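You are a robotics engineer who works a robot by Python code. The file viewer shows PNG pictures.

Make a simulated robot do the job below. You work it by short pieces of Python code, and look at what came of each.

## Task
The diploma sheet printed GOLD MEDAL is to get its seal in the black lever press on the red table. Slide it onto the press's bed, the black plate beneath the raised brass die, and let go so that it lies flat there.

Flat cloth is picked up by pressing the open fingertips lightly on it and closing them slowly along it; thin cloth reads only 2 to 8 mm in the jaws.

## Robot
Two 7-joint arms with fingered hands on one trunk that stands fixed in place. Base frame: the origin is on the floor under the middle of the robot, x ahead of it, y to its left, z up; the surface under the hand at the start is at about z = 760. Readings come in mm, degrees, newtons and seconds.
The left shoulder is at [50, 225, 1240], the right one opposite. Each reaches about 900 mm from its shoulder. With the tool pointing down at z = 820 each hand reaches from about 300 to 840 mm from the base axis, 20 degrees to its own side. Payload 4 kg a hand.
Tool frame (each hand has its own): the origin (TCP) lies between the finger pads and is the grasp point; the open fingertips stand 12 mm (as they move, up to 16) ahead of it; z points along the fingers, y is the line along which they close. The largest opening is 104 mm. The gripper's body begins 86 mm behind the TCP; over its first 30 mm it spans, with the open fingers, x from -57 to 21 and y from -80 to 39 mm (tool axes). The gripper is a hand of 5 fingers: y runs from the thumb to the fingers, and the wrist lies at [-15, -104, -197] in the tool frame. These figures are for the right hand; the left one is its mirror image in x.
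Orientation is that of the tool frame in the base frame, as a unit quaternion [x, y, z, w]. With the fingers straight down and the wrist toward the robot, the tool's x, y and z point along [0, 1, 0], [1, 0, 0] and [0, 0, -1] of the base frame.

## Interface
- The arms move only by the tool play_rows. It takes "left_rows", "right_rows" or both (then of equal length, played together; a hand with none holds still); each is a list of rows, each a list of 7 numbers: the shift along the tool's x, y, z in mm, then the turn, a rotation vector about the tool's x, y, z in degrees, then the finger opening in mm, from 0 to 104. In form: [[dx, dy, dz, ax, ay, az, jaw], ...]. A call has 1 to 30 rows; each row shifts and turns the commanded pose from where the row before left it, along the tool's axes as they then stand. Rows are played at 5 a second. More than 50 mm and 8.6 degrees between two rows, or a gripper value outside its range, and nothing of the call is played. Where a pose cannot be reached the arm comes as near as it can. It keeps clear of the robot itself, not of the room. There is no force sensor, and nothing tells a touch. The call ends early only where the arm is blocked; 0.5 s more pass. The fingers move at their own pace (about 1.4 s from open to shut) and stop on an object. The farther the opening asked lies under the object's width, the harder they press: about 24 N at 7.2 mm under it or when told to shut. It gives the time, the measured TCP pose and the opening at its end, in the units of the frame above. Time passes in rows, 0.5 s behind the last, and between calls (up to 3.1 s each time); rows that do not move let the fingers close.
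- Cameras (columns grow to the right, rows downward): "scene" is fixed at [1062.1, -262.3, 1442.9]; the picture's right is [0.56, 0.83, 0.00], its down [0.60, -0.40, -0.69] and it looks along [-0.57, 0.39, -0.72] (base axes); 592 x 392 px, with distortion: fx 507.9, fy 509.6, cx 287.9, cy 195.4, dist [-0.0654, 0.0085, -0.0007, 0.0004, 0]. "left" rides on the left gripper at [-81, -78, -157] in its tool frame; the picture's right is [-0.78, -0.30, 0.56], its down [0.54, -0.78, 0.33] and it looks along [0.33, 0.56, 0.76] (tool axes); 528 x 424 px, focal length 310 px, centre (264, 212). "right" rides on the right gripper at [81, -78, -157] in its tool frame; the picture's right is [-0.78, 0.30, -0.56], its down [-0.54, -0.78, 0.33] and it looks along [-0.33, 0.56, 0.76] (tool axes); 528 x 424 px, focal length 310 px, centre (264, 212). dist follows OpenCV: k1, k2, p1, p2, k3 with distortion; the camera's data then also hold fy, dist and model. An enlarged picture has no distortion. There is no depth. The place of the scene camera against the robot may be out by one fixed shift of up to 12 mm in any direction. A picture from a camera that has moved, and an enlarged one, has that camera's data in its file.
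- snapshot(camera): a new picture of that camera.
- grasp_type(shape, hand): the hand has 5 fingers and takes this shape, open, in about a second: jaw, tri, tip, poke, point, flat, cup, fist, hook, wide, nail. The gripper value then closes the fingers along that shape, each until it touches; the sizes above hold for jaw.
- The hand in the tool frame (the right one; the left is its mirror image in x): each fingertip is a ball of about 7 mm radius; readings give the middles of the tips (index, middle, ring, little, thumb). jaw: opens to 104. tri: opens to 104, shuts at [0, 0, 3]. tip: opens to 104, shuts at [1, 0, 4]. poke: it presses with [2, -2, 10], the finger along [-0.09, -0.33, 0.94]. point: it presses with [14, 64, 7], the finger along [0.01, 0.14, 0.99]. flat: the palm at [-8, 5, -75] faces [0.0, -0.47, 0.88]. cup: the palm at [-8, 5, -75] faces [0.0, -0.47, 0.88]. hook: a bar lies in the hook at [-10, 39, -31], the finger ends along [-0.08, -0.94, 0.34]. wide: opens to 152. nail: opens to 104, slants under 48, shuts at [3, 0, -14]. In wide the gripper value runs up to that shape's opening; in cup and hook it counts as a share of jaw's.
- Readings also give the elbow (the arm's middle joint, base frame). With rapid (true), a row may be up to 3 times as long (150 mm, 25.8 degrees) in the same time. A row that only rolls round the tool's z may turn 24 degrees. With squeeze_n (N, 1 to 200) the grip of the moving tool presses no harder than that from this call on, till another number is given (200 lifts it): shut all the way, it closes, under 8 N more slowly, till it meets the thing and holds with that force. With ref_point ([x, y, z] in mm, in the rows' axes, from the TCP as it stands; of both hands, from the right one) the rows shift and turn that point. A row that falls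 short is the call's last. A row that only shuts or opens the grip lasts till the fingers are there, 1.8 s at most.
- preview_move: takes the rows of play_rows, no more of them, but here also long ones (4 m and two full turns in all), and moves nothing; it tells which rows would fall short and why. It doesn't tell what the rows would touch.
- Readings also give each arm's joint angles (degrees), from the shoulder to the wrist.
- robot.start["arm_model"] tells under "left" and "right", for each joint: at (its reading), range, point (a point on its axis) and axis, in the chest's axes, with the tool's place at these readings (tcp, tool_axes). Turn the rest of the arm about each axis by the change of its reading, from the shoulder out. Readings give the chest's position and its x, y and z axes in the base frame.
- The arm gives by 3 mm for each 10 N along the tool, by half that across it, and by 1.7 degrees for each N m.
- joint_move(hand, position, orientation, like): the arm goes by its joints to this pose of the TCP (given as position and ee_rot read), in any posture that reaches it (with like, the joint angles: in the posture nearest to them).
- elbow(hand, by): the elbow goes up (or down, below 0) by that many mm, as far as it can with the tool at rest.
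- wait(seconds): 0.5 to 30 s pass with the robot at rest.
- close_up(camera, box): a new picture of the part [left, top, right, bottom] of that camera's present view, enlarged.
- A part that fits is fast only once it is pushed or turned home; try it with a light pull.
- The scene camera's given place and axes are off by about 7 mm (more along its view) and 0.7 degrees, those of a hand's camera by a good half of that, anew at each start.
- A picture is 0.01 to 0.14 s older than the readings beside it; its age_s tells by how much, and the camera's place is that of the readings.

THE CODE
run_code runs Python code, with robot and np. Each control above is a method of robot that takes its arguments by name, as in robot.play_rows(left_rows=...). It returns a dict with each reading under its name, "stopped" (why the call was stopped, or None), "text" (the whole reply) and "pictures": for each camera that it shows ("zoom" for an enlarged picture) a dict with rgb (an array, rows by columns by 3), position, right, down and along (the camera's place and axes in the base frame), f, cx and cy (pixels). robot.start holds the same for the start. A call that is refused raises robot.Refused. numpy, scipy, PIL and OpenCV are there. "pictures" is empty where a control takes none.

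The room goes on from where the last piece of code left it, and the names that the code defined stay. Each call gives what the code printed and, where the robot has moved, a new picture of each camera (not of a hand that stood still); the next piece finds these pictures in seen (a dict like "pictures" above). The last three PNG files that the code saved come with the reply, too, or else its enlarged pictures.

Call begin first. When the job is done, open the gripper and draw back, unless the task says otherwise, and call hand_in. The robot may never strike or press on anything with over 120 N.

Request:
begin()

```text
The code runs in /workdir/runs/start0.
time_s: 0.0
left_position: [590.2, 244.6, 983.2]
left_ee_rot: [0.674, 0.738, 0.0, -0.001]
left_opening: 103.7
left_shape: jaw
left_fingertips: [[-6.0, 58.3, 3.1], [11.0, 58.5, 3.3], [28.4, 60.4, 0.1], [42.4, 57.3, -19.2], [0.1, -59.1, 1.8]]
left_joint angles: [35.1, 27.8, -20.1, 106.3, 22.5, -95.2, 28.9]
left_elbow: [242.7, 382.3, 993.5]
right_position: [587.9, -169.1, 971.3]
right_ee_rot: [0.675, 0.738, 0.001, 0.0]
right_opening: 103.5
right_shape: jaw
right_fingertips: [[6.1, 57.7, 3.9], [-10.1, 59.3, 4.0], [-27.4, 59.4, 0.1], [-43.9, 57.6, -19.2], [0.0, -59.3, 1.7]]
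right_joint angles: [42.1, 31.1, -36.6, 105.9, 30.2, -88.6, 35.1]
right_elbow: [268.5, -395.6, 1023.2]
chest position: [-0.2, 0.3, 1240.0]
chest axes: [[1.0, 0.0, 0.0], [0.0, 1.0, 0.0], [0.0, 0.0, 1.0]]
at 0 s; pictures: scene, right, left
```

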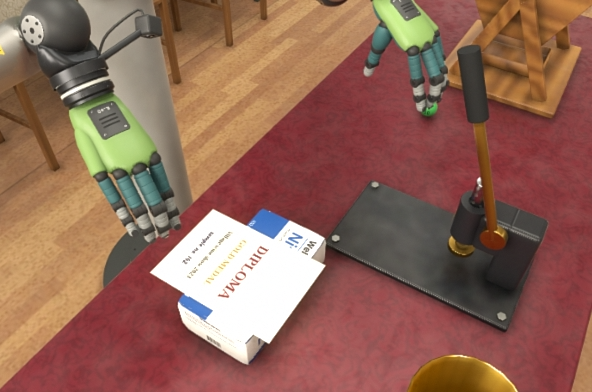

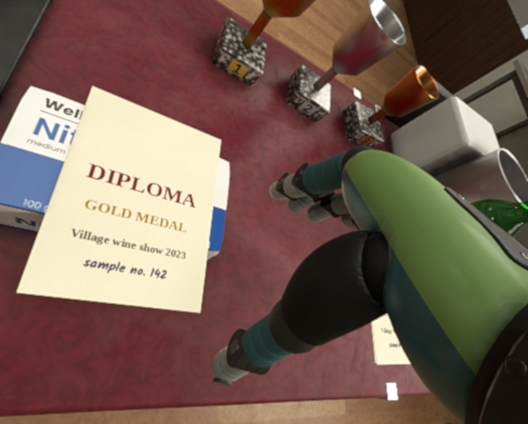

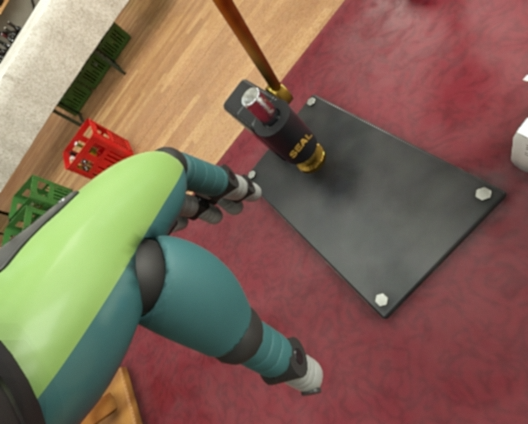

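```python
import numpy as np, cv2
from PIL import Image
print(robot.start.keys())
for k,v in robot.start['pictures'].items():
    print(k,{a:(b if a!='rgb' else b.shape) for a,b in v.items()})
print(robot.start['arm_model'])
z=robot.close_up(camera='scene',box=[130,180,350,380])
z2=robot.close_up(camera='scene',box=[310,130,570,350])
z3=robot.close_up(camera='right',box=[0,60,280,340])
print({a:(b if a!='rgb' else b.shape) for a,b in z['pictures']['zoom'].items()})
```

```text
dict_keys(['stopped', 'text', 'time_s', 'left_position', 'left_ee_rot', 'left_opening', 'left_shape', 'left_fingertips', 'left_joint angles', 'left_elbow', 'right_position', 'right_ee_rot', 'right_opening', 'right_shape', 'right_fingertips', 'right_joint angles', 'right_elbow', 'chest position', 'chest axes', 'pictures', 'arm_model'])
scene {'position': array([1062.1, -262.3, 1442.9]), 'right': array([0.5601, 0.8284, 0.    ]), 'down': array([ 0.5964, -0.4032, -0.694 ]), 'along': array([-0.575 ,  0.3887, -0.7199]), 'f': 507.9, 'cx': 287.9, 'cy': 195.4, 'fy': 509.6, 'dist': array([-0.0654,  0.0085, -0.0007,  0.0004,  0.    ]), 'model': 'radial', 'age_s': 0.034, 'rgb': (392, 592, 3)}
right {'position': array([ 502.8,  -94.8, 1128.6]), 'right': array([ 0.3631, -0.7471,  0.5568]), 'down': array([-0.7275, -0.6007, -0.3318]), 'along': array([ 0.5823, -0.2845, -0.7616]), 'f': 309.5, 'cx': 264.0, 'cy': 212.0, 'age_s': 0.039, 'rgb': (424, 528, 3)}
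left {'position': array([ 521.2,  155.5, 1140.5]), 'right': array([-0.2254, -0.799 , -0.5576]), 'down': array([-0.8219,  0.4633, -0.3316]), 'along': array([ 0.5232,  0.3835, -0.761 ]), 'f': 309.5, 'cx': 264.0, 'cy': 212.0, 'age_s': 0.022, 'rgb': (424, 528, 3)}
{'left': {'at': [35.13, 27.76, -20.07, 106.25, 22.52, -95.17, 28.94], 'range': [[-66.0, 170.0], [-23.0, 147.0], [-147.0, 147.0], [2.0, 144.0], [-164.0, 164.0], [-115.0, 115.0], [-172.0, 172.0]], 'point': [[50.0, 155.0, 0.0], [50.0, 225.0, 0.0], [103.5, 273.9, -76.0], [245.4, 381.9, -245.1], [332.2, 344.6, -193.8], [485.5, 250.0, -60.1], [518.4, 252.9, -104.0]], 'axis': [[0.0, -1.0, 0.0], [0.8179, 0.0, 0.5754], [-0.5092, -0.4657, 0.7238], [-0.0289, -0.8312, -0.5552], [-0.6833, 0.4219, -0.596], [-0.3062, -0.9065, -0.2906], [-0.5985, -0.054, 0.7993]], 'slides': [False, False, False, False, False, False, False], 'tcp': [590.7, 244.4, -257.4], 'tool_axes': [[-0.0903, 0.9959, -0.0003], [0.9959, 0.0903, -0.0011], [-0.001, -0.0003, -1.0]]}, 'right': {'at': [42.13, 31.09, -36.64, 105.85, 30.25, -88.55, 35.12], 'range': [[-66.0, 170.0], [-23.0, 147.0], [-147.0, 147.0], [2.0, 144.0], [-164.0, 164.0], [-115.0, 115.0], [-172.0, 172.0]], 'point': [[50.0, -155.0, 0.0], [50.0, -225.0, 0.0], [110.3, -279.2, -66.7], [267.1, -395.5, -216.1], [347.4, -335.9, -176.8], [485.3, -193.9, -71.0], [518.2, -190.9, -115.0]], 'axis': [[0.0, -1.0, 0.0], [-0.7416, 0.0, -0.6709], [0.5745, -0.5164, -0.635], [0.1646, -0.6871, 0.7076], [0.6144, 0.6327, 0.4715], [0.5309, -0.7735, 0.3462], [0.5991, 0.0536, -0.7989]], 'slides': [False, False, False, False, False, False, False], 'tcp': [587.9, -169.7, -268.3], 'tool_axes': [[-0.0894, 0.996, -0.0003], [0.996, 0.0894, -0.0005], [-0.0004, -0.0003, -1.0]]}}
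{'position': array([1062.1, -262.3, 1442.9]), 'right': array([0.5601, 0.8284, 0.    ]), 'down': array([ 0.5964, -0.4032, -0.694 ]), 'along': array([-0.575 ,  0.3887, -0.7199]), 'f': 985.2, 'cx': 390.7, 'cy': 29.7, 'age_s': 0.034, 'rgb': (393, 592, 3)}
at 0 s; pictures: 002_zoom.png, 003_zoom.png, 004_zoom.png
```

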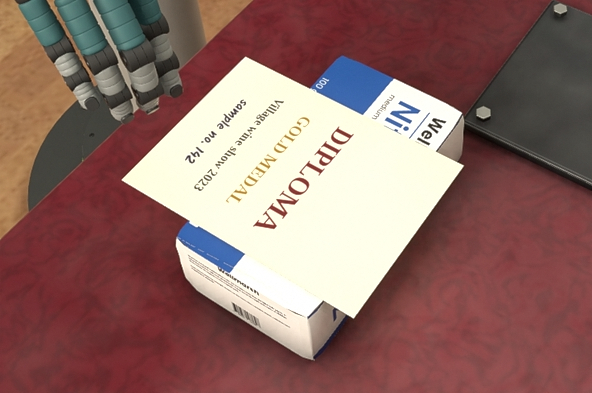

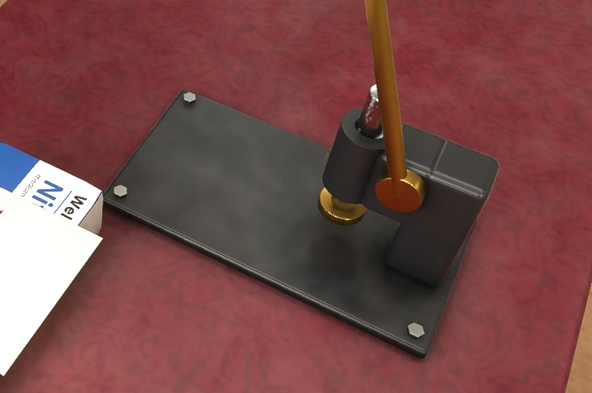

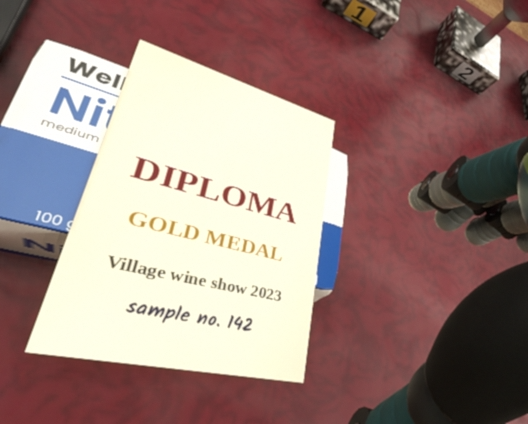

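```python
from scipy.spatial.transform import Rotation as R
np.set_printoptions(precision=1,suppress=True)
def ray(p,uv):
    x=(uv[0]-p['cx'])/p['f']; y=(uv[1]-p['cy'])/p.get('fy',p['f'])
    if 'dist' in p:
        K=np.array([[p['f'],0,p['cx']],[0,p['fy'],p['cy']],[0,0,1]])
        x,y=cv2.undistortPoints(np.array([[uv]],float),K,np.array(p['dist']))[0,0]
    d=np.array(p['right'])*x+np.array(p['down'])*y+np.array(p['along'])
    return np.array(p['position'],float),d/np.linalg.norm(d)
def tri(*obs):
    A=np.zeros((3,3));b=np.zeros(3);rs=[]
    for p,uv in obs:
        o,d=ray(p,uv);M=np.eye(3)-np.outer(d,d);A+=M;b+=M@o;rs.append((o,M))
    X=np.linalg.solve(A,b)
    return X,np.array([np.linalg.norm(M@(X-o)) for o,M in rs])
def onz(p,uv,z):
    o,d=ray(p,uv);return o+d*(z-o[2])/d[2]
def proj(p,X):
    X=np.array(X,float)-p['position'];a=X@p['along']
    x=X@p['right']/a;y=X@p['down']/a
    if 'dist' in p:
        k1,k2,p1,p2,k3=p['dist'];r2=x*x+y*y;s=1+k1*r2+k2*r2*r2
        x,y=x*s+2*p1*x*y+p2*(r2+2*x*x),y*s+p1*(r2+2*y*y)+2*p2*x*y
    return np.array([p['cx']+p['f']*x,p['cy']+p.get('fy',p['f'])*y])
S0=robot.start['pictures']
Z1=z['pictures']['zoom'];Z2=z2['pictures']['zoom'];Z3=z3['pictures']['zoom']
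for n,a,b in [('TL',(463,166),(139,39)),('TR',(353,319),(335,121)),('BR',(122,180),(303,382)),('BL',(246,57),(25,352))]:
    print(n,*tri((Z1,a),(Z3,b)))
L=S0['left']
for n,a,b in [('boltNearL',(189,97),(381,299)),('boltNearR',(121,190),(483,194)),('boltFarR',(416,329),(311,101)),('ram top',(375,91),(251,96)),('die',(342,205),(312,160))]:
    print(n,*tri((Z2,a),(L,b)))
zl=robot.close_up(camera='left',box=[200,50,528,330])
zl2=robot.close_up(camera='left',box=[210,60,360,200])
zs=robot.close_up(camera='scene',box=[420,160,560,300])
```

```text
TL [722.1  30.5 827.2] [3.9 3.9]
TR [ 781.1 -107.4  828.1] [3.9 3.9]
BR [ 586.7 -190.2  829. ] [3.6 3.6]
BL [527.9 -53.8 827.2] [4.6 4.6]
boltNearL [596.6 235.3 779.9] [9.4 9.4]
boltNearR [656.5  97.3 783.4] [9.5 9.5]
boltFarR [916.4 210.2 781. ] [8.4 8.4]
ram top [794.1 238.2 945.8] [5.5 5.5]
die [797.8 242.2 799.9] [9.4 9.4]
at 0 s; pictures: 005_zoom.png, 006_zoom.png, 007_zoom.png
```

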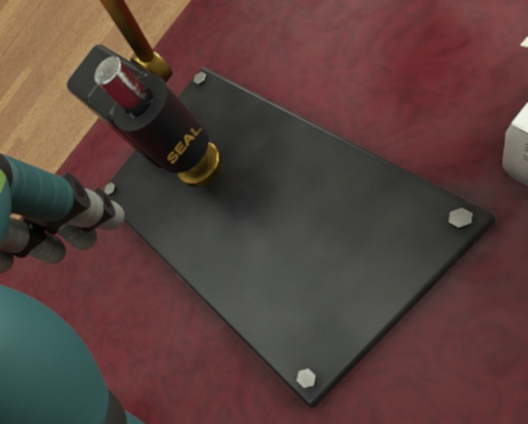

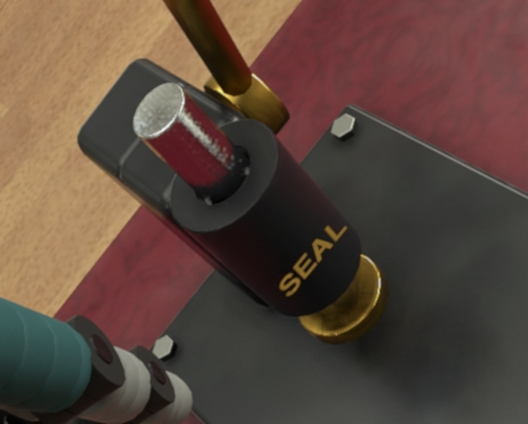

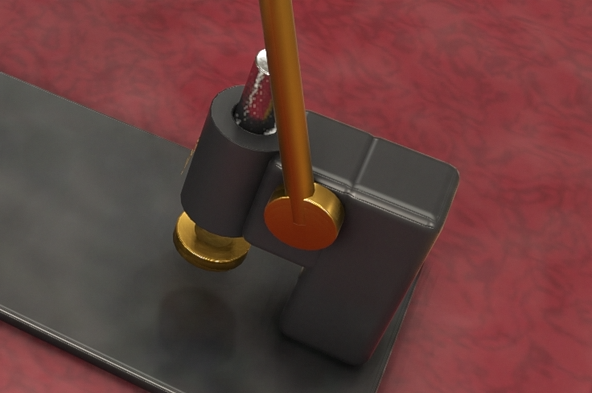

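```python
state={'last':robot.start}
def pose(h,r=None):
    r=r or state['last']
    return np.array(r[h+'_position'],float),R.from_quat(r[h+'_ee_rot'])
cmd={h:pose(h) for h in('left','right')}
jaw={'left':104,'right':104}
def mkrows(p0,r0,p1,r1,j0,j1,step=30,ang=6,n=None):
    rv=(r0.inv()*r1).as_rotvec()
    if n is None: n=int(max(1,np.ceil(np.linalg.norm(p1-p0)/step),np.ceil(np.degrees(np.linalg.norm(rv))/ang)))
    rows=[];r=r0
    for i in range(n):
        d=r.inv().apply((p1-p0)/n)
        rows.append([*map(float,d),*map(float,np.degrees(rv/n)),float(j0+(j1-j0)*(i+1)/n)])
        r=r*R.from_rotvec(rv/n)
    return rows
def rep(h,r):
    p,q=pose(h,r)
    print(h,'t',r['time_s'],'pos',p,'err',p-cmd[h][0],'angerr %.1f'%np.degrees((cmd[h][1].inv()*q).magnitude()),'open',r[h+'_opening'],'stopped',r['stopped'],'J',r[h+'_joint angles'],'elbow',r[h+'_elbow'])
def go(h,p=None,r=None,j=None,step=30,ang=6,n=None,**kw):
    p0,r0=cmd[h]
    p=p0 if p is None else np.array(p,float); r=r0 if r is None else r; j=jaw[h] if j is None else j
    rows=mkrows(p0,r0,p,r,jaw[h],j,step,ang,n)
    for i in range(0,len(rows),30):
        res=robot.play_rows(**{h+'_rows':rows[i:i+30]},**kw)
        state['last']=res
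        if res['stopped']: break
    cmd[h]=(p,r);jaw[h]=j
    rep(h,res)
    if res['stopped'] or np.linalg.norm(pose(h)[0]-p)>6:
        print(res['text'])
        if res['stopped']:
            cmd[h]=pose(h); raise RuntimeError('stopped')
    return res
def prev(h,p,r,p0=None,r0=None):
    if p0 is None:p0,r0=cmd[h]
    rows=mkrows(p0,r0,np.array(p,float),r,jaw[h],jaw[h],45,8)
    return robot.preview_move(**{h+'_rows':rows})['text']
def snap(c): return robot.snapshot(camera=c)['pictures'][c]
def zoom(c,box): return robot.close_up(camera=c,box=[int(b) for b in box])['pictures']['zoom']
def save(p,name,s=1):
    im=Image.fromarray(np.asarray(p['rgb'] if isinstance(p,dict) else p).astype(np.uint8))
    if s!=1: im=im.resize((int(im.width*s),int(im.height*s)),Image.LANCZOS)
    im.save(name)
ZL0=zl['pictures']['zoom'];ZL0b=zl2['pictures']['zoom'];ZS0=zs['pictures']['zoom']
for uv in [(10,415),(250,407),(440,398),(372,320),(376,365),(240,75),(310,110),(362,135)]:
    print(uv,onz(S0['right'],uv,760))
for uv in [(0,388),(190,210),(360,10),(575,385),(592,270),(450,85),(553,118),(580,50)]:
    print('scene',uv,onz(S0['scene'],uv,760))
a=go('left',[500,300,983])
b=go('right',[520,-200,1040])
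L1=snap('left');R1=snap('right')
```

```text
(10, 415) [ 453.3 -111.6  760. ]
(250, 407) [ 542.6 -327.7  760. ]
(440, 398) [ 703.9 -707.1  760. ]
(372, 320) [ 748.4 -502.1  760. ]
(376, 365) [ 683.  -528.4  760. ]
(240, 75) [993.7 -72.8 760. ]
(310, 110) [1069.8 -222.7  760. ]
(362, 135) [1146.7 -367.3  760. ]
scene (0, 388) [ 600.4 -437.1  760. ]
scene (190, 210) [447.3 -62.  760. ]
scene (360, 10) [ 14.2 700.  760. ]
scene (575, 385) [1048.4  233.8  760. ]
scene (592, 270) [944.7 430.7 760. ]
scene (450, 85) [431.2 631.3 760. ]
scene (553, 118) [650.4 731.4 760. ]
scene (580, 50) [ 508.6 1053.2  760. ]
left t 1.3 pos [501.  299.  980.5] err [ 1.  -1.  -2.5] angerr 0.1 open 103.7 stopped None J [19.8, 37.8, -8.1, 123.1, 30.0, -97.0, 29.3] elbow [161.9, 437.7, 984.7]
right t 2.6 pos [ 520.2 -200.9 1039.6] err [ 0.2 -0.9 -0.4] angerr 0.0 open 103.3 stopped None J [41.8, 38.2, -29.3, 121.5, 38.6, -100.3, 38.2] elbow [248.1, -433.3, 1040.0]
at 3 s; pictures: scene, right, left
```

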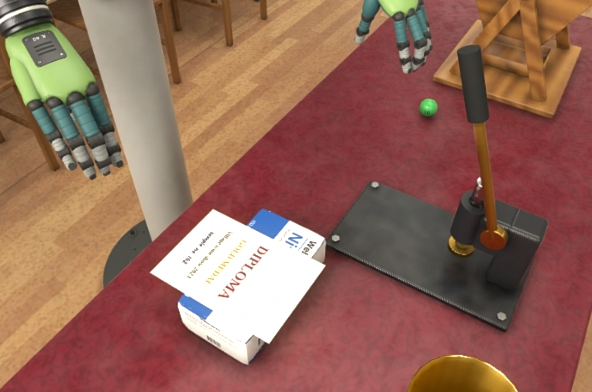

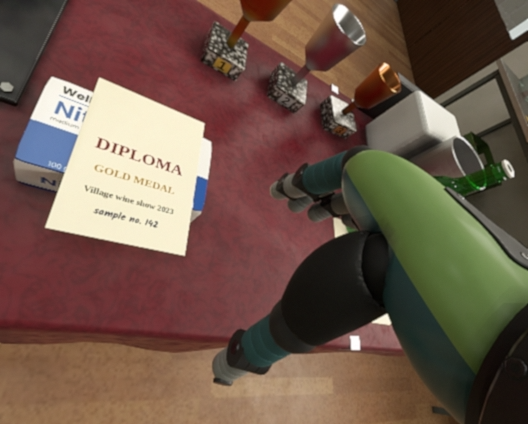

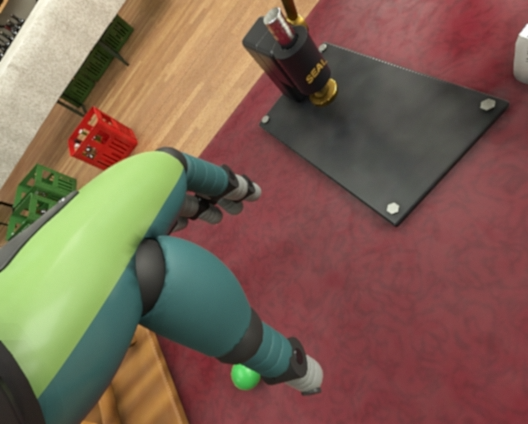

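```python
ZL1=zoom('left',[240,0,528,240]);ZR1=zoom('right',[0,50,250,270])
save(ZL0,'a.png',2);save(ZL1,'b.png',2);save(ZR1,'c.png',2)
```

```text
at 3 s; pictures: a.png, b.png, c.png
```

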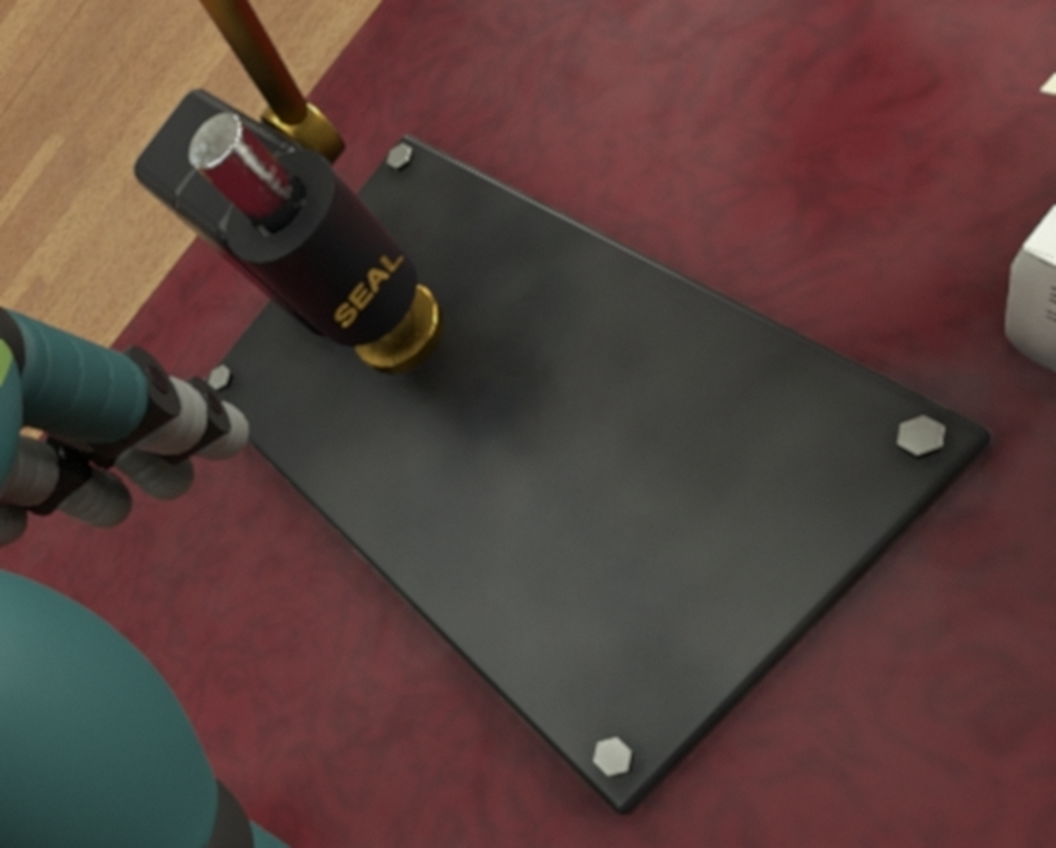

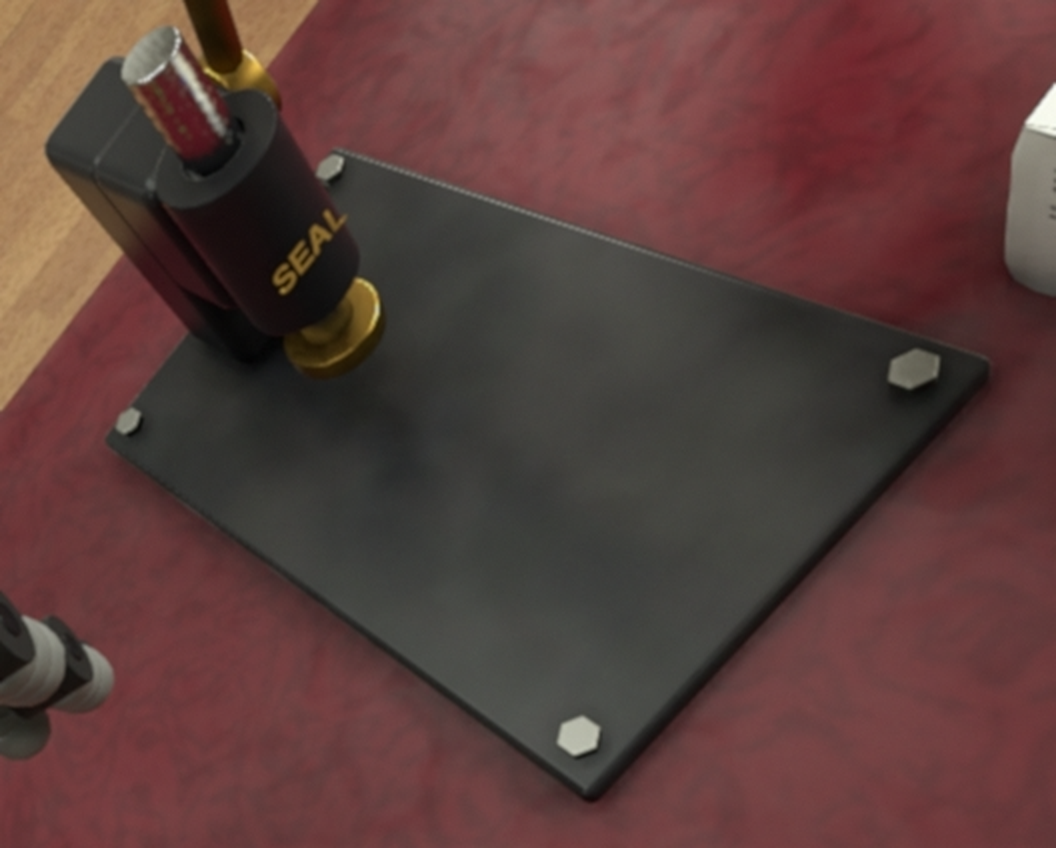

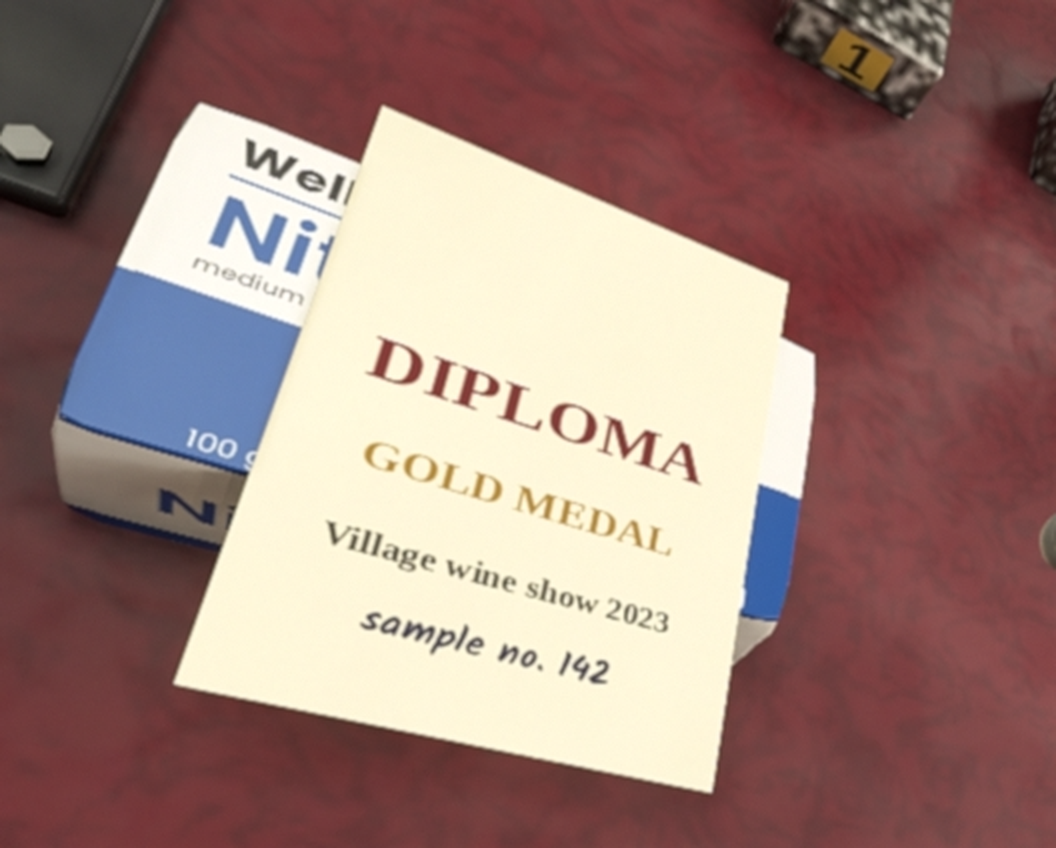

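```python
yaw=np.radians(23.4)
U=np.array([np.cos(yaw),np.sin(yaw),0]);V=np.array([-np.sin(yaw),np.cos(yaw),0]);W=np.array([0,0,1.])
T=np.stack([U,V,W])
def t2b(p): return T.T@np.array(p,float)
def b2t(p): return T@np.array(p,float)
h2=lambda a:(a[0]/2-.25,a[1]/2-.25)
for n,a,b in [('bNL',(612,756),(578,736)),('bNR',(921,435),(914,368)),('bFR',(400,155),(330,167)),('bFL',(219,377),(128,421)),('ramtop',(216,140),(151,55)),('die',(398,326),(334,325)),('cNL',(622,808),(590,795)),('cNR',(990,433),(990,360))]:
    X,e=tri((ZL0,h2(a)),(ZL1,h2(b)));print(n,X,b2t(X),e)
for n,a,b in [('TL',(139,39),(383,106)),('TR',(335,121),(789,283)),('BR',(303,382),(713,793)),('BL',(25,352),(174,684)),('boxFL',(46,40),(200,102)),('boxFR',(347,154),(815,354)),('boxNR',(333,289),(778,619))]:
    X,e=tri((Z3,a),(ZR1,h2(b)));print(n,X,b2t(X),e)
for uv in [(62,417),(248,474),(66,503),(218,548)]:
    print(uv,b2t(onz(ZR1,h2(uv),826)),b2t(onz(ZR1,h2(uv),760)))
print('bolt by right',b2t(onz(ZR1,h2((25,143)),775)))
def ori(pitch=0,yawd=0,roll=0):
    # palm up (thumb on top): z along U, y down; pitch>0 = fingers down
    M=np.stack([-V,-W,U],axis=1)
    return R.from_rotvec(W*np.radians(yawd))*R.from_rotvec(V*np.radians(pitch))*R.from_matrix(M)*R.from_rotvec([0,0,np.radians(roll)])
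am=robot.start['arm_model']
def fk(h,q):
    m=am[h];Rm=R.identity();t=np.zeros(3);pts=[]
    for i in range(7):
        a=np.array(m['axis'][i]);p=np.array(m['point'][i]);pts.append(Rm.apply(p)+t+[0,0,1240])
        Ri=R.from_rotvec(a/np.linalg.norm(a)*np.radians(q[i]-m['at'][i]))
        t=Rm.apply(p-Ri.apply(p))+t;Rm=Rm*Ri
    return Rm.apply(m['tcp'])+t+[0,0,1240],Rm*R.from_matrix(np.array(m['tool_axes']).T),np.array(pts)
print(fk('right',state['last']['right_joint angles'])[0])
from scipy.optimize import least_squares
def iks(h,p,r,N=40,seed=0):
    rng=np.random.default_rng(seed);rg=np.array(am[h]['range']);out=[]
    for k in range(N):
        q0=rng.uniform(rg[:,0],rg[:,1])
        def f(q):
            a,b,_=fk(h,q);return np.r_[a-p,300*(r.inv()*b).as_rotvec()]
        s=least_squares(f,q0,bounds=(rg[:,0],rg[:,1]),max_nfev=40)
        if s.cost<1: out.append((np.min(np.minimum(s.x-rg[:,0],rg[:,1]-s.x)),s.x,fk(h,s.x)[2][3]))
    out.sort(key=lambda a:-a[0]);return out
for h in('right','left'):
  for nm,p,r in [('grasp',t2b([485,-335,828]),ori(0)),('place',t2b([670,-95,800]),ori(10))]:
    o=iks(h,p,r,15);print(h,nm,len(o))
    for a in o[:4]:print('   ',*a)
```

```text
bNL [590.3 226.6 781.3] [631.8 -26.4 781.3] [0.2 0.2]
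bNR [650.2  89.5 785.1] [ 632.3 -176.1  785.1] [0.2 0.2]
bFR [906.7 202.5 782.9] [ 912.5 -174.2  782.9] [0.2 0.2]
bFL [846.6 340.4 781.1] [912.1 -23.8 781.1] [0.2 0.2]
ramtop [791.8 234.4 943.7] [819.8 -99.3 943.7] [0.3 0.3]
die [789.3 232.4 808. ] [ 816.7 -100.2  808. ] [0.1 0.1]
cNL [574.5 232.8 770.1] [619.7 -14.4 770.1] [0.5 0.5]
cNR [643.   72.3 779.6] [ 618.8 -189.   779.6] [0.4 0.4]
TL [705.5  17.4 848.3] [ 654.4 -264.2  848.3] [0.5 0.5]
TR [ 777.9 -111.   830.7] [ 669.8 -410.8  830.7] [0.3 0.3]
BR [ 586.4 -194.6  827.6] [ 460.9 -411.5  827.6] [0.6 0.6]
BL [526.6 -59.1 831.6] [ 459.8 -263.4  831.6] [0.4 0.4]
boxFL [666.5  47.2 844.6] [ 630.4 -221.4  844.6] [0.1 0.1]
boxFR [ 766.  -135.8  821.6] [ 649.1 -428.9  821.6] [0.3 0.3]
boxNR [ 651.7 -180.8  830.3] [ 526.3 -424.7  830.3] [0.5 0.5]
(62, 417) [ 527.7 -218.8  826. ] [ 559.6 -206.3  760. ]
(248, 474) [ 526.5 -262.9  826. ] [ 558.2 -258.2  760. ]
(66, 503) [ 503.8 -227.   826. ] [ 531.4 -216.   760. ]
(218, 548) [ 502.1 -262.2  826. ] [ 529.3 -257.4  760. ]
bolt by right [ 643.3 -171.4  775. ]
[ 520.8 -201.3 1040. ]
right grasp 4
    42.51804750136431 [ 53.1  42.9 -96.7 101.5  -5.5 -40.2 -96.4] [ 264.2 -448.9 1076. ]
    0.5095928454014143 [  -1.    -4.2   -3.9  101.5 -163.5   51.4  -26. ] [  63.8 -197.9  890.7]
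    0.03186357162471154 [   1.     8.5  -15.1  101.6 -164.    47.8   -9. ] [  75.6 -271.4  893.4]
    0.025594993322670234 [   0.5    5.9  -12.9  101.5 -164.    48.4  -12.4] [  72.4 -256.6  891.6]
right place 4
    13.654870576342978 [  58.2   -9.3  -96.2   49.7   23.9  -43.3 -114.1] [ 339.6 -148.5 1057.8]
    3.8057668355771455 [  54.8   -9.2  -89.2   49.7 -160.2   44.6   61.2] [ 329.8 -149.4 1042.7]
    1.8565308822235345 [  78.7  -21.1 -144.9   49.7 -130.5   28.1   99.7] [ 362.8  -88.  1160.7]
    0.0787168132310967 [  79.3  -22.  -146.9   49.8   50.4  -27.3  -78.8] [ 361.9  -83.9 1164.2]
left grasp 4
    2.082574928942762 [  58.3  -20.7 -107.5   48.2 -161.9   84.7  114.6] [ 319.6   83.6 1066.2]
    0.47543447115252846 [ 33.9 -22.5 -61.6  48.8 -33.5 -81.4 -89.5] [234.3  74.7 982.5]
    0.15478542578760823 [ 34.  -22.8 -61.6  48.2 -33.5 -81.4 -89.3] [234.6  72.9 983.8]
    0.0004638765647229093 [  64.1  -23.  -119.    48.1   31.   -82.1  -59.7] [ 329.4   72.2 1093.5]
left place 6
    26.124356551675312 [  22.     3.1  -27.1   77.6  -21.2  -68.4 -126. ] [197.7 234.9 922.3]
    2.933017416771367 [  17.2  -20.1    3.9   77.6  -40.1  -55.5 -150.4] [166.5 106.2 931.5]
    1.4588015589025645 [  58.1   23.9  -93.6   77.5 -162.5   69.9  100.2] [ 327.9  348.5 1065.6]
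    0.9787243230366514 [ 17.4 -22.    6.5  77.5 138.5  54.1  27.7] [166.5  95.8 935.7]
at 3 s; pictures: none, as the robot has not moved
```

```python
r0=cmd['right'][1]
go('right',[480,-60,1000])
R2=snap('right');
go('right',[560,-200,1000],R.from_rotvec([0,0,np.radians(50)])*r0)
R3=snap('right');
save(R2,'a.png',2);save(R3,'b.png',2)
```

```text
right t 4.3 pos [ 480.9  -61.5 1000.2] err [ 0.9 -1.5  0.2] angerr 0.1 open 103.3 stopped None J [42.6, 21.2, -46.3, 123.2, 21.8, -107.9, 50.9] elbow [285.4, -336.8, 1002.7]
right t 6.6 pos [ 560.3 -200.3 1001.6] err [ 0.3 -0.3  1.6] angerr 0.2 open 103.3 stopped None J [45.3, 41.5, -32.1, 99.4, 72.2, -80.9, -19.4] elbow [250.0, -447.9, 1062.1]
at 7 s; pictures: scene, right, a.png, b.png
```

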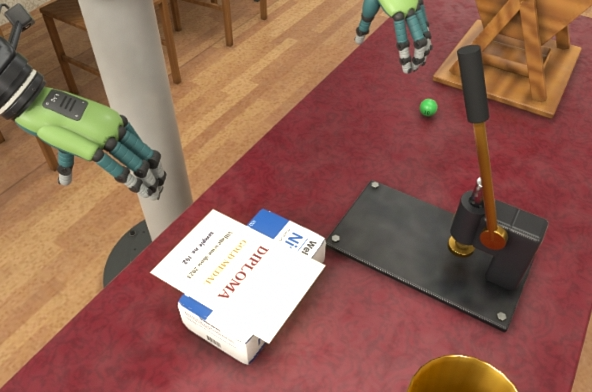

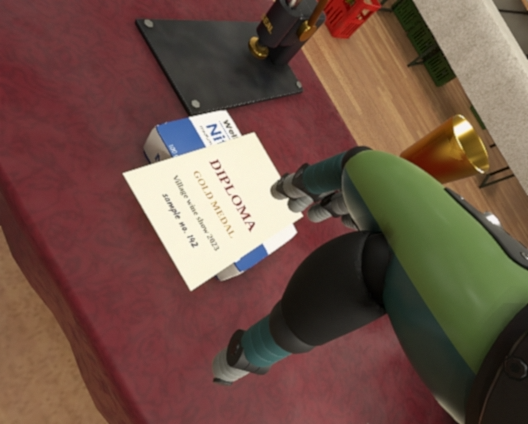

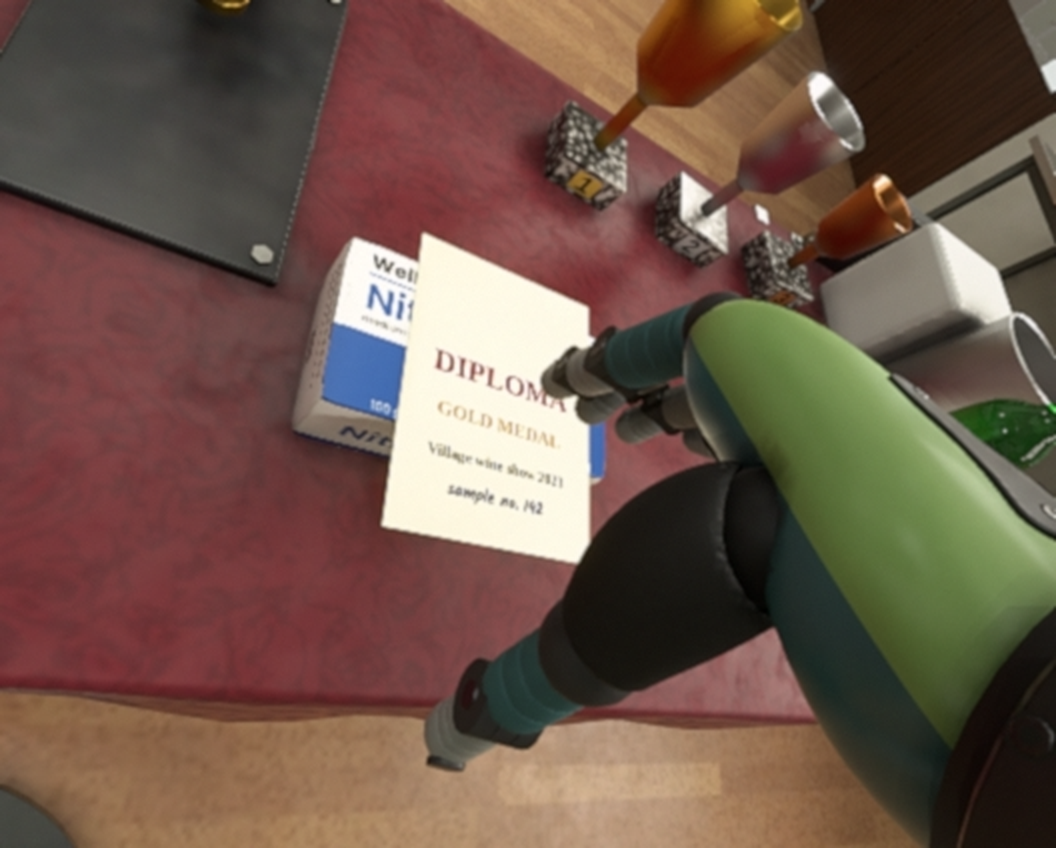

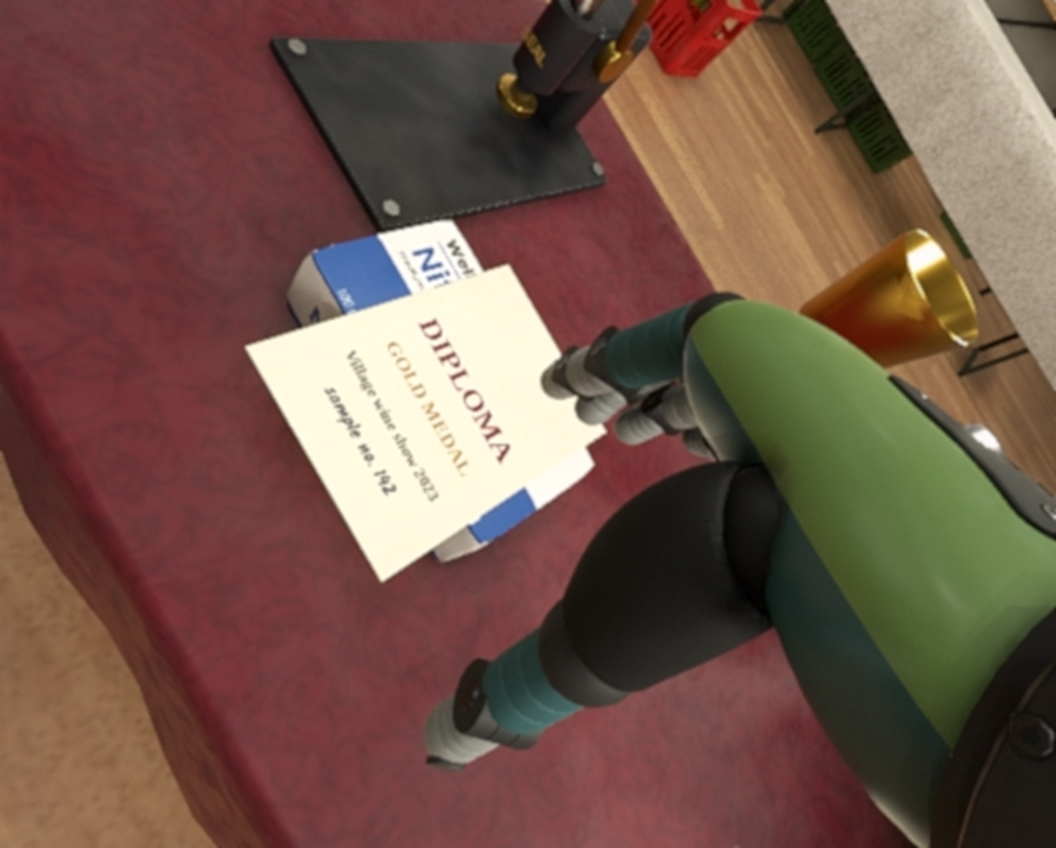

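```python
OBS=[]
def ob(cam,p,d,s=1):
    for k,uv in d.items():
        OBS.append((cam,p,k,(uv[0]/s-.5+.5/s,uv[1]/s-.5+.5/s)))
ob('scene',Z1,dict(TL=(463,166),TR=(353,319),BR=(122,180),BL=(246,57),bNR=(484,113),bNL=(560,9)))
ob('scene',Z2,dict(bNL=(189,97),bNR=(121,190),bFR=(416,329)))
ob('left',ZL0,dict(bNL=(612,756),bNR=(921,435),bFR=(400,155),bFL=(219,377),ram=(216,140),die=(398,326)),2)
ob('left',ZL1,dict(bNL=(578,736),bNR=(914,368),bFR=(330,167),bFL=(128,421),ram=(151,55),die=(334,325)),2)
ob('right',Z3,dict(TL=(139,39),TR=(335,121),BR=(303,382),BL=(25,352),xFL=(46,40)))
ob('right',ZR1,dict(TL=(383,106),TR=(789,283),BR=(713,793),BL=(174,684),bNR=(25,143),xFL=(200,102),xNL=(62,417)),2)
ob('right',R2,dict(TL=(423,233),TR=(589,306),BL=(383,526),bNR=(262,254),xFL=(354,238),xNL=(321,397)),2)
ob('right',R3,dict(TL=(510,264),BL=(245,347),BR=(382,581),bNR=(391,207),bNL=(297,46),bFR=(598,169),die=(517,95),xNL=(314,252),xFL=(452,220)),2)
CAL={c:np.zeros(6) for c in('scene','left','right')}
def cor(p,cam,e=None):
    e=CAL[cam] if e is None else e
    M=np.stack([p['right'],p['down'],p['along']],axis=1)
    M2=M@R.from_rotvec(np.radians(e[3:])).as_matrix()
    q=dict(p);q['position']=p['position']+M@e[:3];q['right'],q['down'],q['along']=M2.T;return q
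def bundle(show=True):
    names=sorted({o[2] for o in OBS});cams=['scene','left','right']
    X0=[tri(*[(o[1],o[3]) for o in OBS if o[2]==n])[0] for n in names]
    def f(x):
        E={c:x[6*i:6*i+6] for i,c in enumerate(cams)};P=dict(zip(names,x[18:].reshape(-1,3)));r=[]
        for c,p,k,uv in OBS:
            base=509 if c=='scene' else 309.5
            r+=list((proj(cor(p,c,E[c]),P[k])-uv)*base/p['f']/0.6)
        r+=list(E['scene']/[7,7,9,.5,.5,.5])+list(E['left']/[2.5,2.5,3,.3,.3,.3])+list(E['right']/[2.5,2.5,3,.3,.3,.3])
        return np.array(r)
    s=least_squares(f,np.r_[np.zeros(18),np.ravel(X0)],loss='soft_l1')
    for i,c in enumerate(cams):CAL[c]=s.x[6*i:6*i+6]
    P=dict(zip(names,s.x[18:].reshape(-1,3)))
    if show:
        print('rms',np.sqrt(np.mean(s.fun**2)),{c:np.round(v,2).tolist() for c,v in CAL.items()})
        for n in names:print(n,b2t(P[n]))
    return P
P=bundle()
pp=t2b([400,-335,960])
print(prev('right',pp,ori(10)))
print(np.degrees((cmd['right'][1].inv()*ori(10)).as_rotvec()))
```

```text
rms 0.5748388273394085 {'scene': [-0.42, 2.77, 1.14, 0.17, -0.82, 0.2], 'left': [-2.01, 2.57, 5.63, -0.41, -0.31, 0.14], 'right': [2.9, 2.69, -2.65, -0.25, -0.48, -0.07]}
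BL [ 455.2 -262.3  828.2]
BR [ 455.7 -411.4  828. ]
TL [ 667.  -261.6  828. ]
TR [ 667.5 -411.1  827.3]
bFL [916.6 -15.2 775.2]
bFR [ 918.9 -166.7  774.4]
bNL [634.8 -18.8 776.6]
bNR [ 636.5 -169.6  777. ]
die [822.  -92.7 800.6]
ram [824.9 -92.8 937.5]
xFL [ 639.9 -216.1  826.1]
xNL [ 524.  -216.5  824. ]
every row is in reach
right fingertips at the last pose, as now bent (base frame): [[496.0, -158.0, 903.0], [490.0, -142.0, 901.0], [479.0, -128.0, 902.0], [456.0, -122.0, 907.0], [511.0, -145.0, 1018.0]]
[  28.1  -98.5 -117.5]
at 7 s; pictures: scene
```

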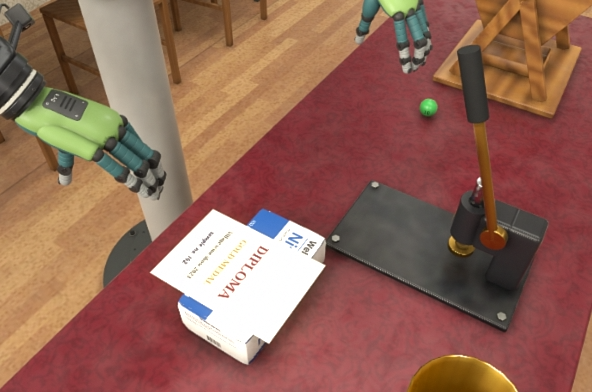

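```python
go('right',t2b([400,-335,980]),ori(10),ang=7)
R4=snap('right');save(R4,'a.png',2)
```

```text
right t 11.6 pos [ 499.4 -148.4  980.3] err [-0.7  0.2  0.3] angerr 0.3 open 103.3 stopped None J [50.0, 57.8, -71.2, 133.0, 30.6, -64.7, -125.1] elbow [209.6, -509.9, 1116.5]
at 12 s; pictures: scene, right, a.png
```

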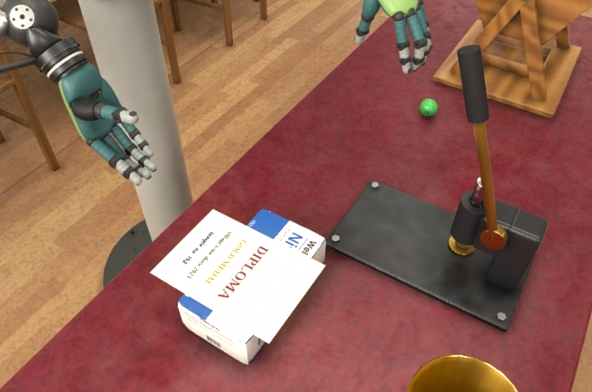

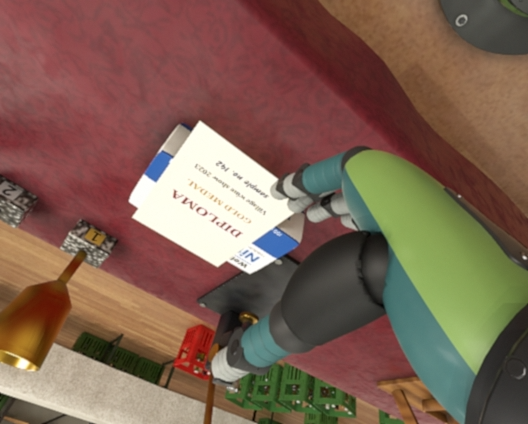

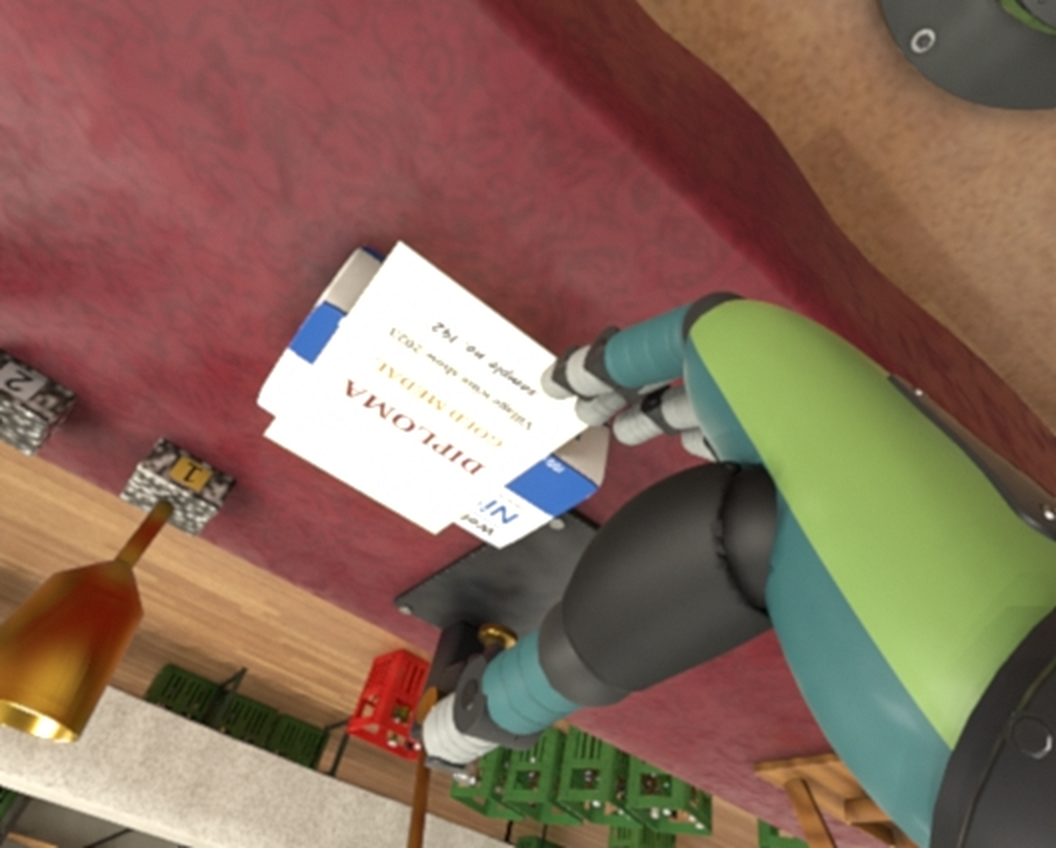

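```python
ob('right',R4,dict(BR=(400,241),TR=(264,434),TL=(435,533),bFR=(405,609),bNR=(558,524),xFL=(499,547)),2)
P=bundle()
Sc=cor(S0['scene'],'scene')
print('ball',b2t(onz(Sc,(428,107),775)),[b2t(onz(Sc,uv,760)) for uv in[(433,80),(553,118)]])
camL=np.array([-81,-78,-157.]);rL=np.array([-0.78,-0.30,0.56]);dL=np.array([0.54,-0.78,0.33]);aL=np.array([0.33,0.56,0.76])
def leftlook(c,tg,roll,px=(390,170)):
    d=rL*(px[0]-264)/310+dL*(px[1]-212)/310+aL;d/=np.linalg.norm(d)
    w=t2b(tg)-t2b(c);w/=np.linalg.norm(w)
    ax=np.cross(d,w);r=R.from_rotvec(ax/np.linalg.norm(ax)*np.arccos(d@w))
    r=R.from_rotvec(w*np.radians(roll))*r
    return t2b(c)-r.apply(camL),r
def ik1(h,p,r,q0):
    rg=np.array(am[h]['range'])
    def f(q):
        a,b,_=fk(h,q);return np.r_[a-p,300*(r.inv()*b).as_rotvec(),0.02*(q-q0)]
    s=least_squares(f,q0,bounds=(rg[:,0],rg[:,1]),max_nfev=60)
    return np.linalg.norm(s.fun[:6]),s.x
q0=np.array(state['last']['left_joint angles'])
for c in [(480,200,930),(520,220,900)]:
  for roll in range(0,360,30):
    p,r=leftlook(c,(660,-120,830),roll)
    e,q=ik1('left',p,r,q0)
    pts=fk('left',q)[2]
    print(c,roll,'tcp',b2t(p),'wrist',b2t(p+r.apply([15,-104,-197])),'e %.1f'%e,q,'elb',b2t(pts[3]),'turn %.0f'%np.degrees((cmd['left'][1].inv()*r).magnitude()))
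```

```text
rms 0.6247246533490568 {'scene': [-0.64, 4.03, 1.35, 0.23, -0.8, 0.19], 'left': [-1.45, 3.26, 5.54, -0.23, -0.37, 0.19], 'right': [1.16, 3.29, -2.65, -0.19, -0.28, -0.05]}
BL [ 455.1 -262.2  827.4]
BR [ 455.5 -411.3  826.7]
TL [ 667.1 -261.6  827.4]
TR [ 667.6 -411.3  826.8]
bFL [916.3 -16.  776.3]
bFR [ 919.  -167.8  775. ]
bNL [635.  -19.1 776.6]
bNR [ 636.4 -169.7  776.9]
die [821.6 -93.3 801.4]
ram [823.8 -93.3 938.3]
xFL [ 639.7 -216.2  825.9]
xNL [ 524.2 -216.5  823. ]
ball [626.4 263.4 775. ] [array([590. , 393.5, 760. ]), array([871.4, 397.1, 760. ])]
(480, 200, 930) 0 tcp [540.5  72.9 797.8] wrist [442.  265.2 853.9] e 0.0 [ -7.3   1.2  32.2  92.6  75.9 -62.4   3.1] elb [117.  214.1 891. ] turn 77
(480, 200, 930) 30 tcp [582.1  94.1 804.9] wrist [484.3 285.5 865.4] e 0.1 [ -3.8   9.3  29.   86.9  84.5 -59.1 -26.5] elb [156.6 249.2 895.8] turn 59
(480, 200, 930) 60 tcp [617.9 105.3 833.6] wrist [518.7 294.7 897.9] e 0.1 [  2.1  10.5  31.7  86.   84.4 -64.2 -53.5] elb [191.8 242.9 898.7] turn 52
(480, 200, 930) 90 tcp [638.3 103.5 876.1] wrist [536.1 290.4 942.8] e 0.1 [  2.7  16.   27.   89.9  88.8 -62.7 -76.5] elb [207.8 269.8 907.3] turn 60
(480, 200, 930) 120 tcp [637.9  89.2 921.1] wrist [531.8 273.9 987.9] e 0.0 [  6.5  68.8 -31.5  97.7   5.1  21.9  23.9] elb [ 293.1  469.8 1106.7] turn 78
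(480, 200, 930) 150 tcp [616.7  66.2 956.4] wrist [ 506.8  249.5 1021.2] e 0.0 [  3.9  71.4 -28.3 107.2  -2.8  16.8   3.5] elb [ 289.4  478.1 1121. ] turn 101
(480, 200, 930) 180 tcp [580.5  40.7 972.8] wrist [ 468.   223.7 1033.9] e 0.0 [  0.9  72.7 -27.8 116.3 -14.1  10.1 -15.8] elb [ 284.7  482.9 1127.2] turn 127
(480, 200, 930) 210 tcp [538.9  19.6 965.6] wrist [ 425.7  203.5 1022.4] e 0.1 [  29.5   78.8  -67.3  122.4 -102.5   -8.9   44. ] elb [ 315.2  478.9 1168.9] turn 154
(480, 200, 930) 240 tcp [503.1   8.4 937. ] wrist [391.3 194.2 989.9] e 0.0 [ -5.6 -16.8  33.7 123.4  57.9 -90.3 140.9] elb [ 84.2 109.9 901.8] turn 180
(480, 200, 930) 270 tcp [482.7  10.2 894.5] wrist [373.9 198.5 945. ] e 0.0 [-11.6 -16.1  32.3 119.2  58.3 -82.2 104.9] elb [ 53.6 127.5 904.3] turn 153
(480, 200, 930) 300 tcp [483.1  24.5 849.5] wrist [378.2 215.  899.9] e 0.0 [-13.2 -12.1  32.3 111.   62.1 -73.6  69.7] elb [ 53.2 153.7 900.8] turn 126
(480, 200, 930) 330 tcp [504.3  47.5 814.1] wrist [403.1 239.5 866.5] e 0.0 [-12.5  -3.8  30.3 101.3  69.9 -64.2  36.6] elb [ 76.  198.1 894.7] turn 101
(520, 220, 900) 0 tcp [588.1  85.5 779.3] wrist [512.6 291.5 820.5] e 0.0 [  4.7   7.3  34.9  72.   83.9 -71.  -22.4] elb [198.5 220.3 896.9] turn 71
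(520, 220, 900) 30 tcp [629.7  99.  797. ] wrist [553.8 303.9 842.5] e 0.0 [  8.   15.   28.4  67.1  93.9 -68.1 -51.5] elb [233.9 252.8 910.2] turn 60
(520, 220, 900) 60 tcp [659.  103.5 833.7] wrist [580.6 306.7 882.6] e 0.0 [ 12.4  15.3  30.8  68.9  92.1 -72.9 -76.2] elb [257.3 245.4 916.7] turn 61
(520, 220, 900) 90 tcp [668.1  97.8 879.7] wrist [585.8 299.1 930. ] e 0.0 [ 17.7  60.7 -40.3  76.6   0.2  40.6  41.6] elb [ 318.3  433.2 1070.9] turn 74
(520, 220, 900) 120 tcp [654.6  83.4 922.5] wrist [568.1 283.2 972. ] e 0.0 [ 13.6  64.7 -35.   87.7  -4.4  36.8  18.1] elb [ 308.   451.2 1088.2] turn 95
(520, 220, 900) 150 tcp [622.1  64.2 950.8] wrist [532.3 263.2 997.3] e 0.0 [  6.5  67.6 -29.3  99.1  -9.8  31.3  -6.4] elb [ 293.   466.9 1100.5] turn 118
(520, 220, 900) 180 tcp [579.3  45.3 957. ] wrist [487.8 244.5 999.3] e 0.0 [ -2.1  68.  -24.4 108.3 -17.8  25.1 -31.2] elb [ 274.8  476.4 1100.7] turn 143
(520, 220, 900) 210 tcp [537.6  31.8 939.3] wrist [446.7 232.1 977.3] e 0.0 [ -9.6  65.1 -22.  112.8 -29.4  20.  -55.6] elb [ 253.1  478.  1084.8] turn 169
(520, 220, 900) 240 tcp [508.3  27.3 902.6] wrist [419.9 229.3 937.2] e 0.0 [ -6.1  -8.4  34.8 111.2  69.4 -89.1 118.9] elb [100.3 158.3 892.4] turn 164
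(520, 220, 900) 270 tcp [499.2  33.  856.7] wrist [414.6 236.9 889.8] e 0.0 [ -7.7  -8.1  35.5 104.   69.  -83.3  81.4] elb [ 92.1 163.9 892.9] turn 139
(520, 220, 900) 300 tcp [512.7  47.3 813.8] wrist [432.3 252.8 847.8] e 0.0 [ -6.3  -3.4  34.8  93.3  73.2 -75.9  45.4] elb [110.9 186.8 890.3] turn 114
(520, 220, 900) 330 tcp [545.2  66.6 785.5] wrist [468.2 272.8 822.4] e 0.0 [ -1.4   1.8  35.2  81.7  78.5 -72.1  10.3] elb [151.6 204.3 890.3] turn 90
at 12 s; pictures: none, as the robot has not moved
```

```python
p,r=leftlook((470,190,935),(660,-130,830),80)
print(b2t(p));print(prev('left',p,r))
go('left',p+[0,0,70],r,j=30)
go('left',p,r)
res=go('right',t2b([520,-150,900]),ori(0),j=0)
print(res['right_fingertips'])
L2=snap('left');save(L2,'a.png',2)
```

```text
[624.1 100.  861.3]
every row is in reach
left fingertips at the last pose, as now bent (base frame): [[572.0, 318.0, 899.0], [582.0, 332.0, 896.0], [589.0, 348.0, 896.0], [584.0, 370.0, 905.0], [494.0, 353.0, 819.0]]
left t 13.8 pos [533.9 339.2 930.3] err [ 0.8 -0.5 -1. ] angerr 0.4 open 32.3 stopped None J [-6.6, 36.0, 12.7, 100.9, 99.4, -39.5, -52.0] elbow [37.4, 431.3, 958.0]
left t 14.9 pos [534.3 340.  860.6] err [ 1.2  0.3 -0.7] angerr 0.2 open 30.7 stopped None J [-5.6, 28.8, 12.7, 91.2, 103.6, -43.0, -67.1] elbow [38.3, 395.8, 935.1]
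right t 16.9 pos [535.   68.2 899. ] err [-1.8 -0.7 -1. ] angerr 0.5 open 3.9 stopped None J [42.5, 18.6, -79.7, 105.4, -1.2, -67.8, -114.9] elbow [281.1, -318.3, 994.7]
[[6.4, 6.9, 4.9], [-10.7, 7.5, 3.7], [-28.6, 7.8, 1.2], [-43.8, 13.0, -12.8], [-0.6, -14.6, 2.8]]
at 17 s; pictures: scene, right, left, a.png
```

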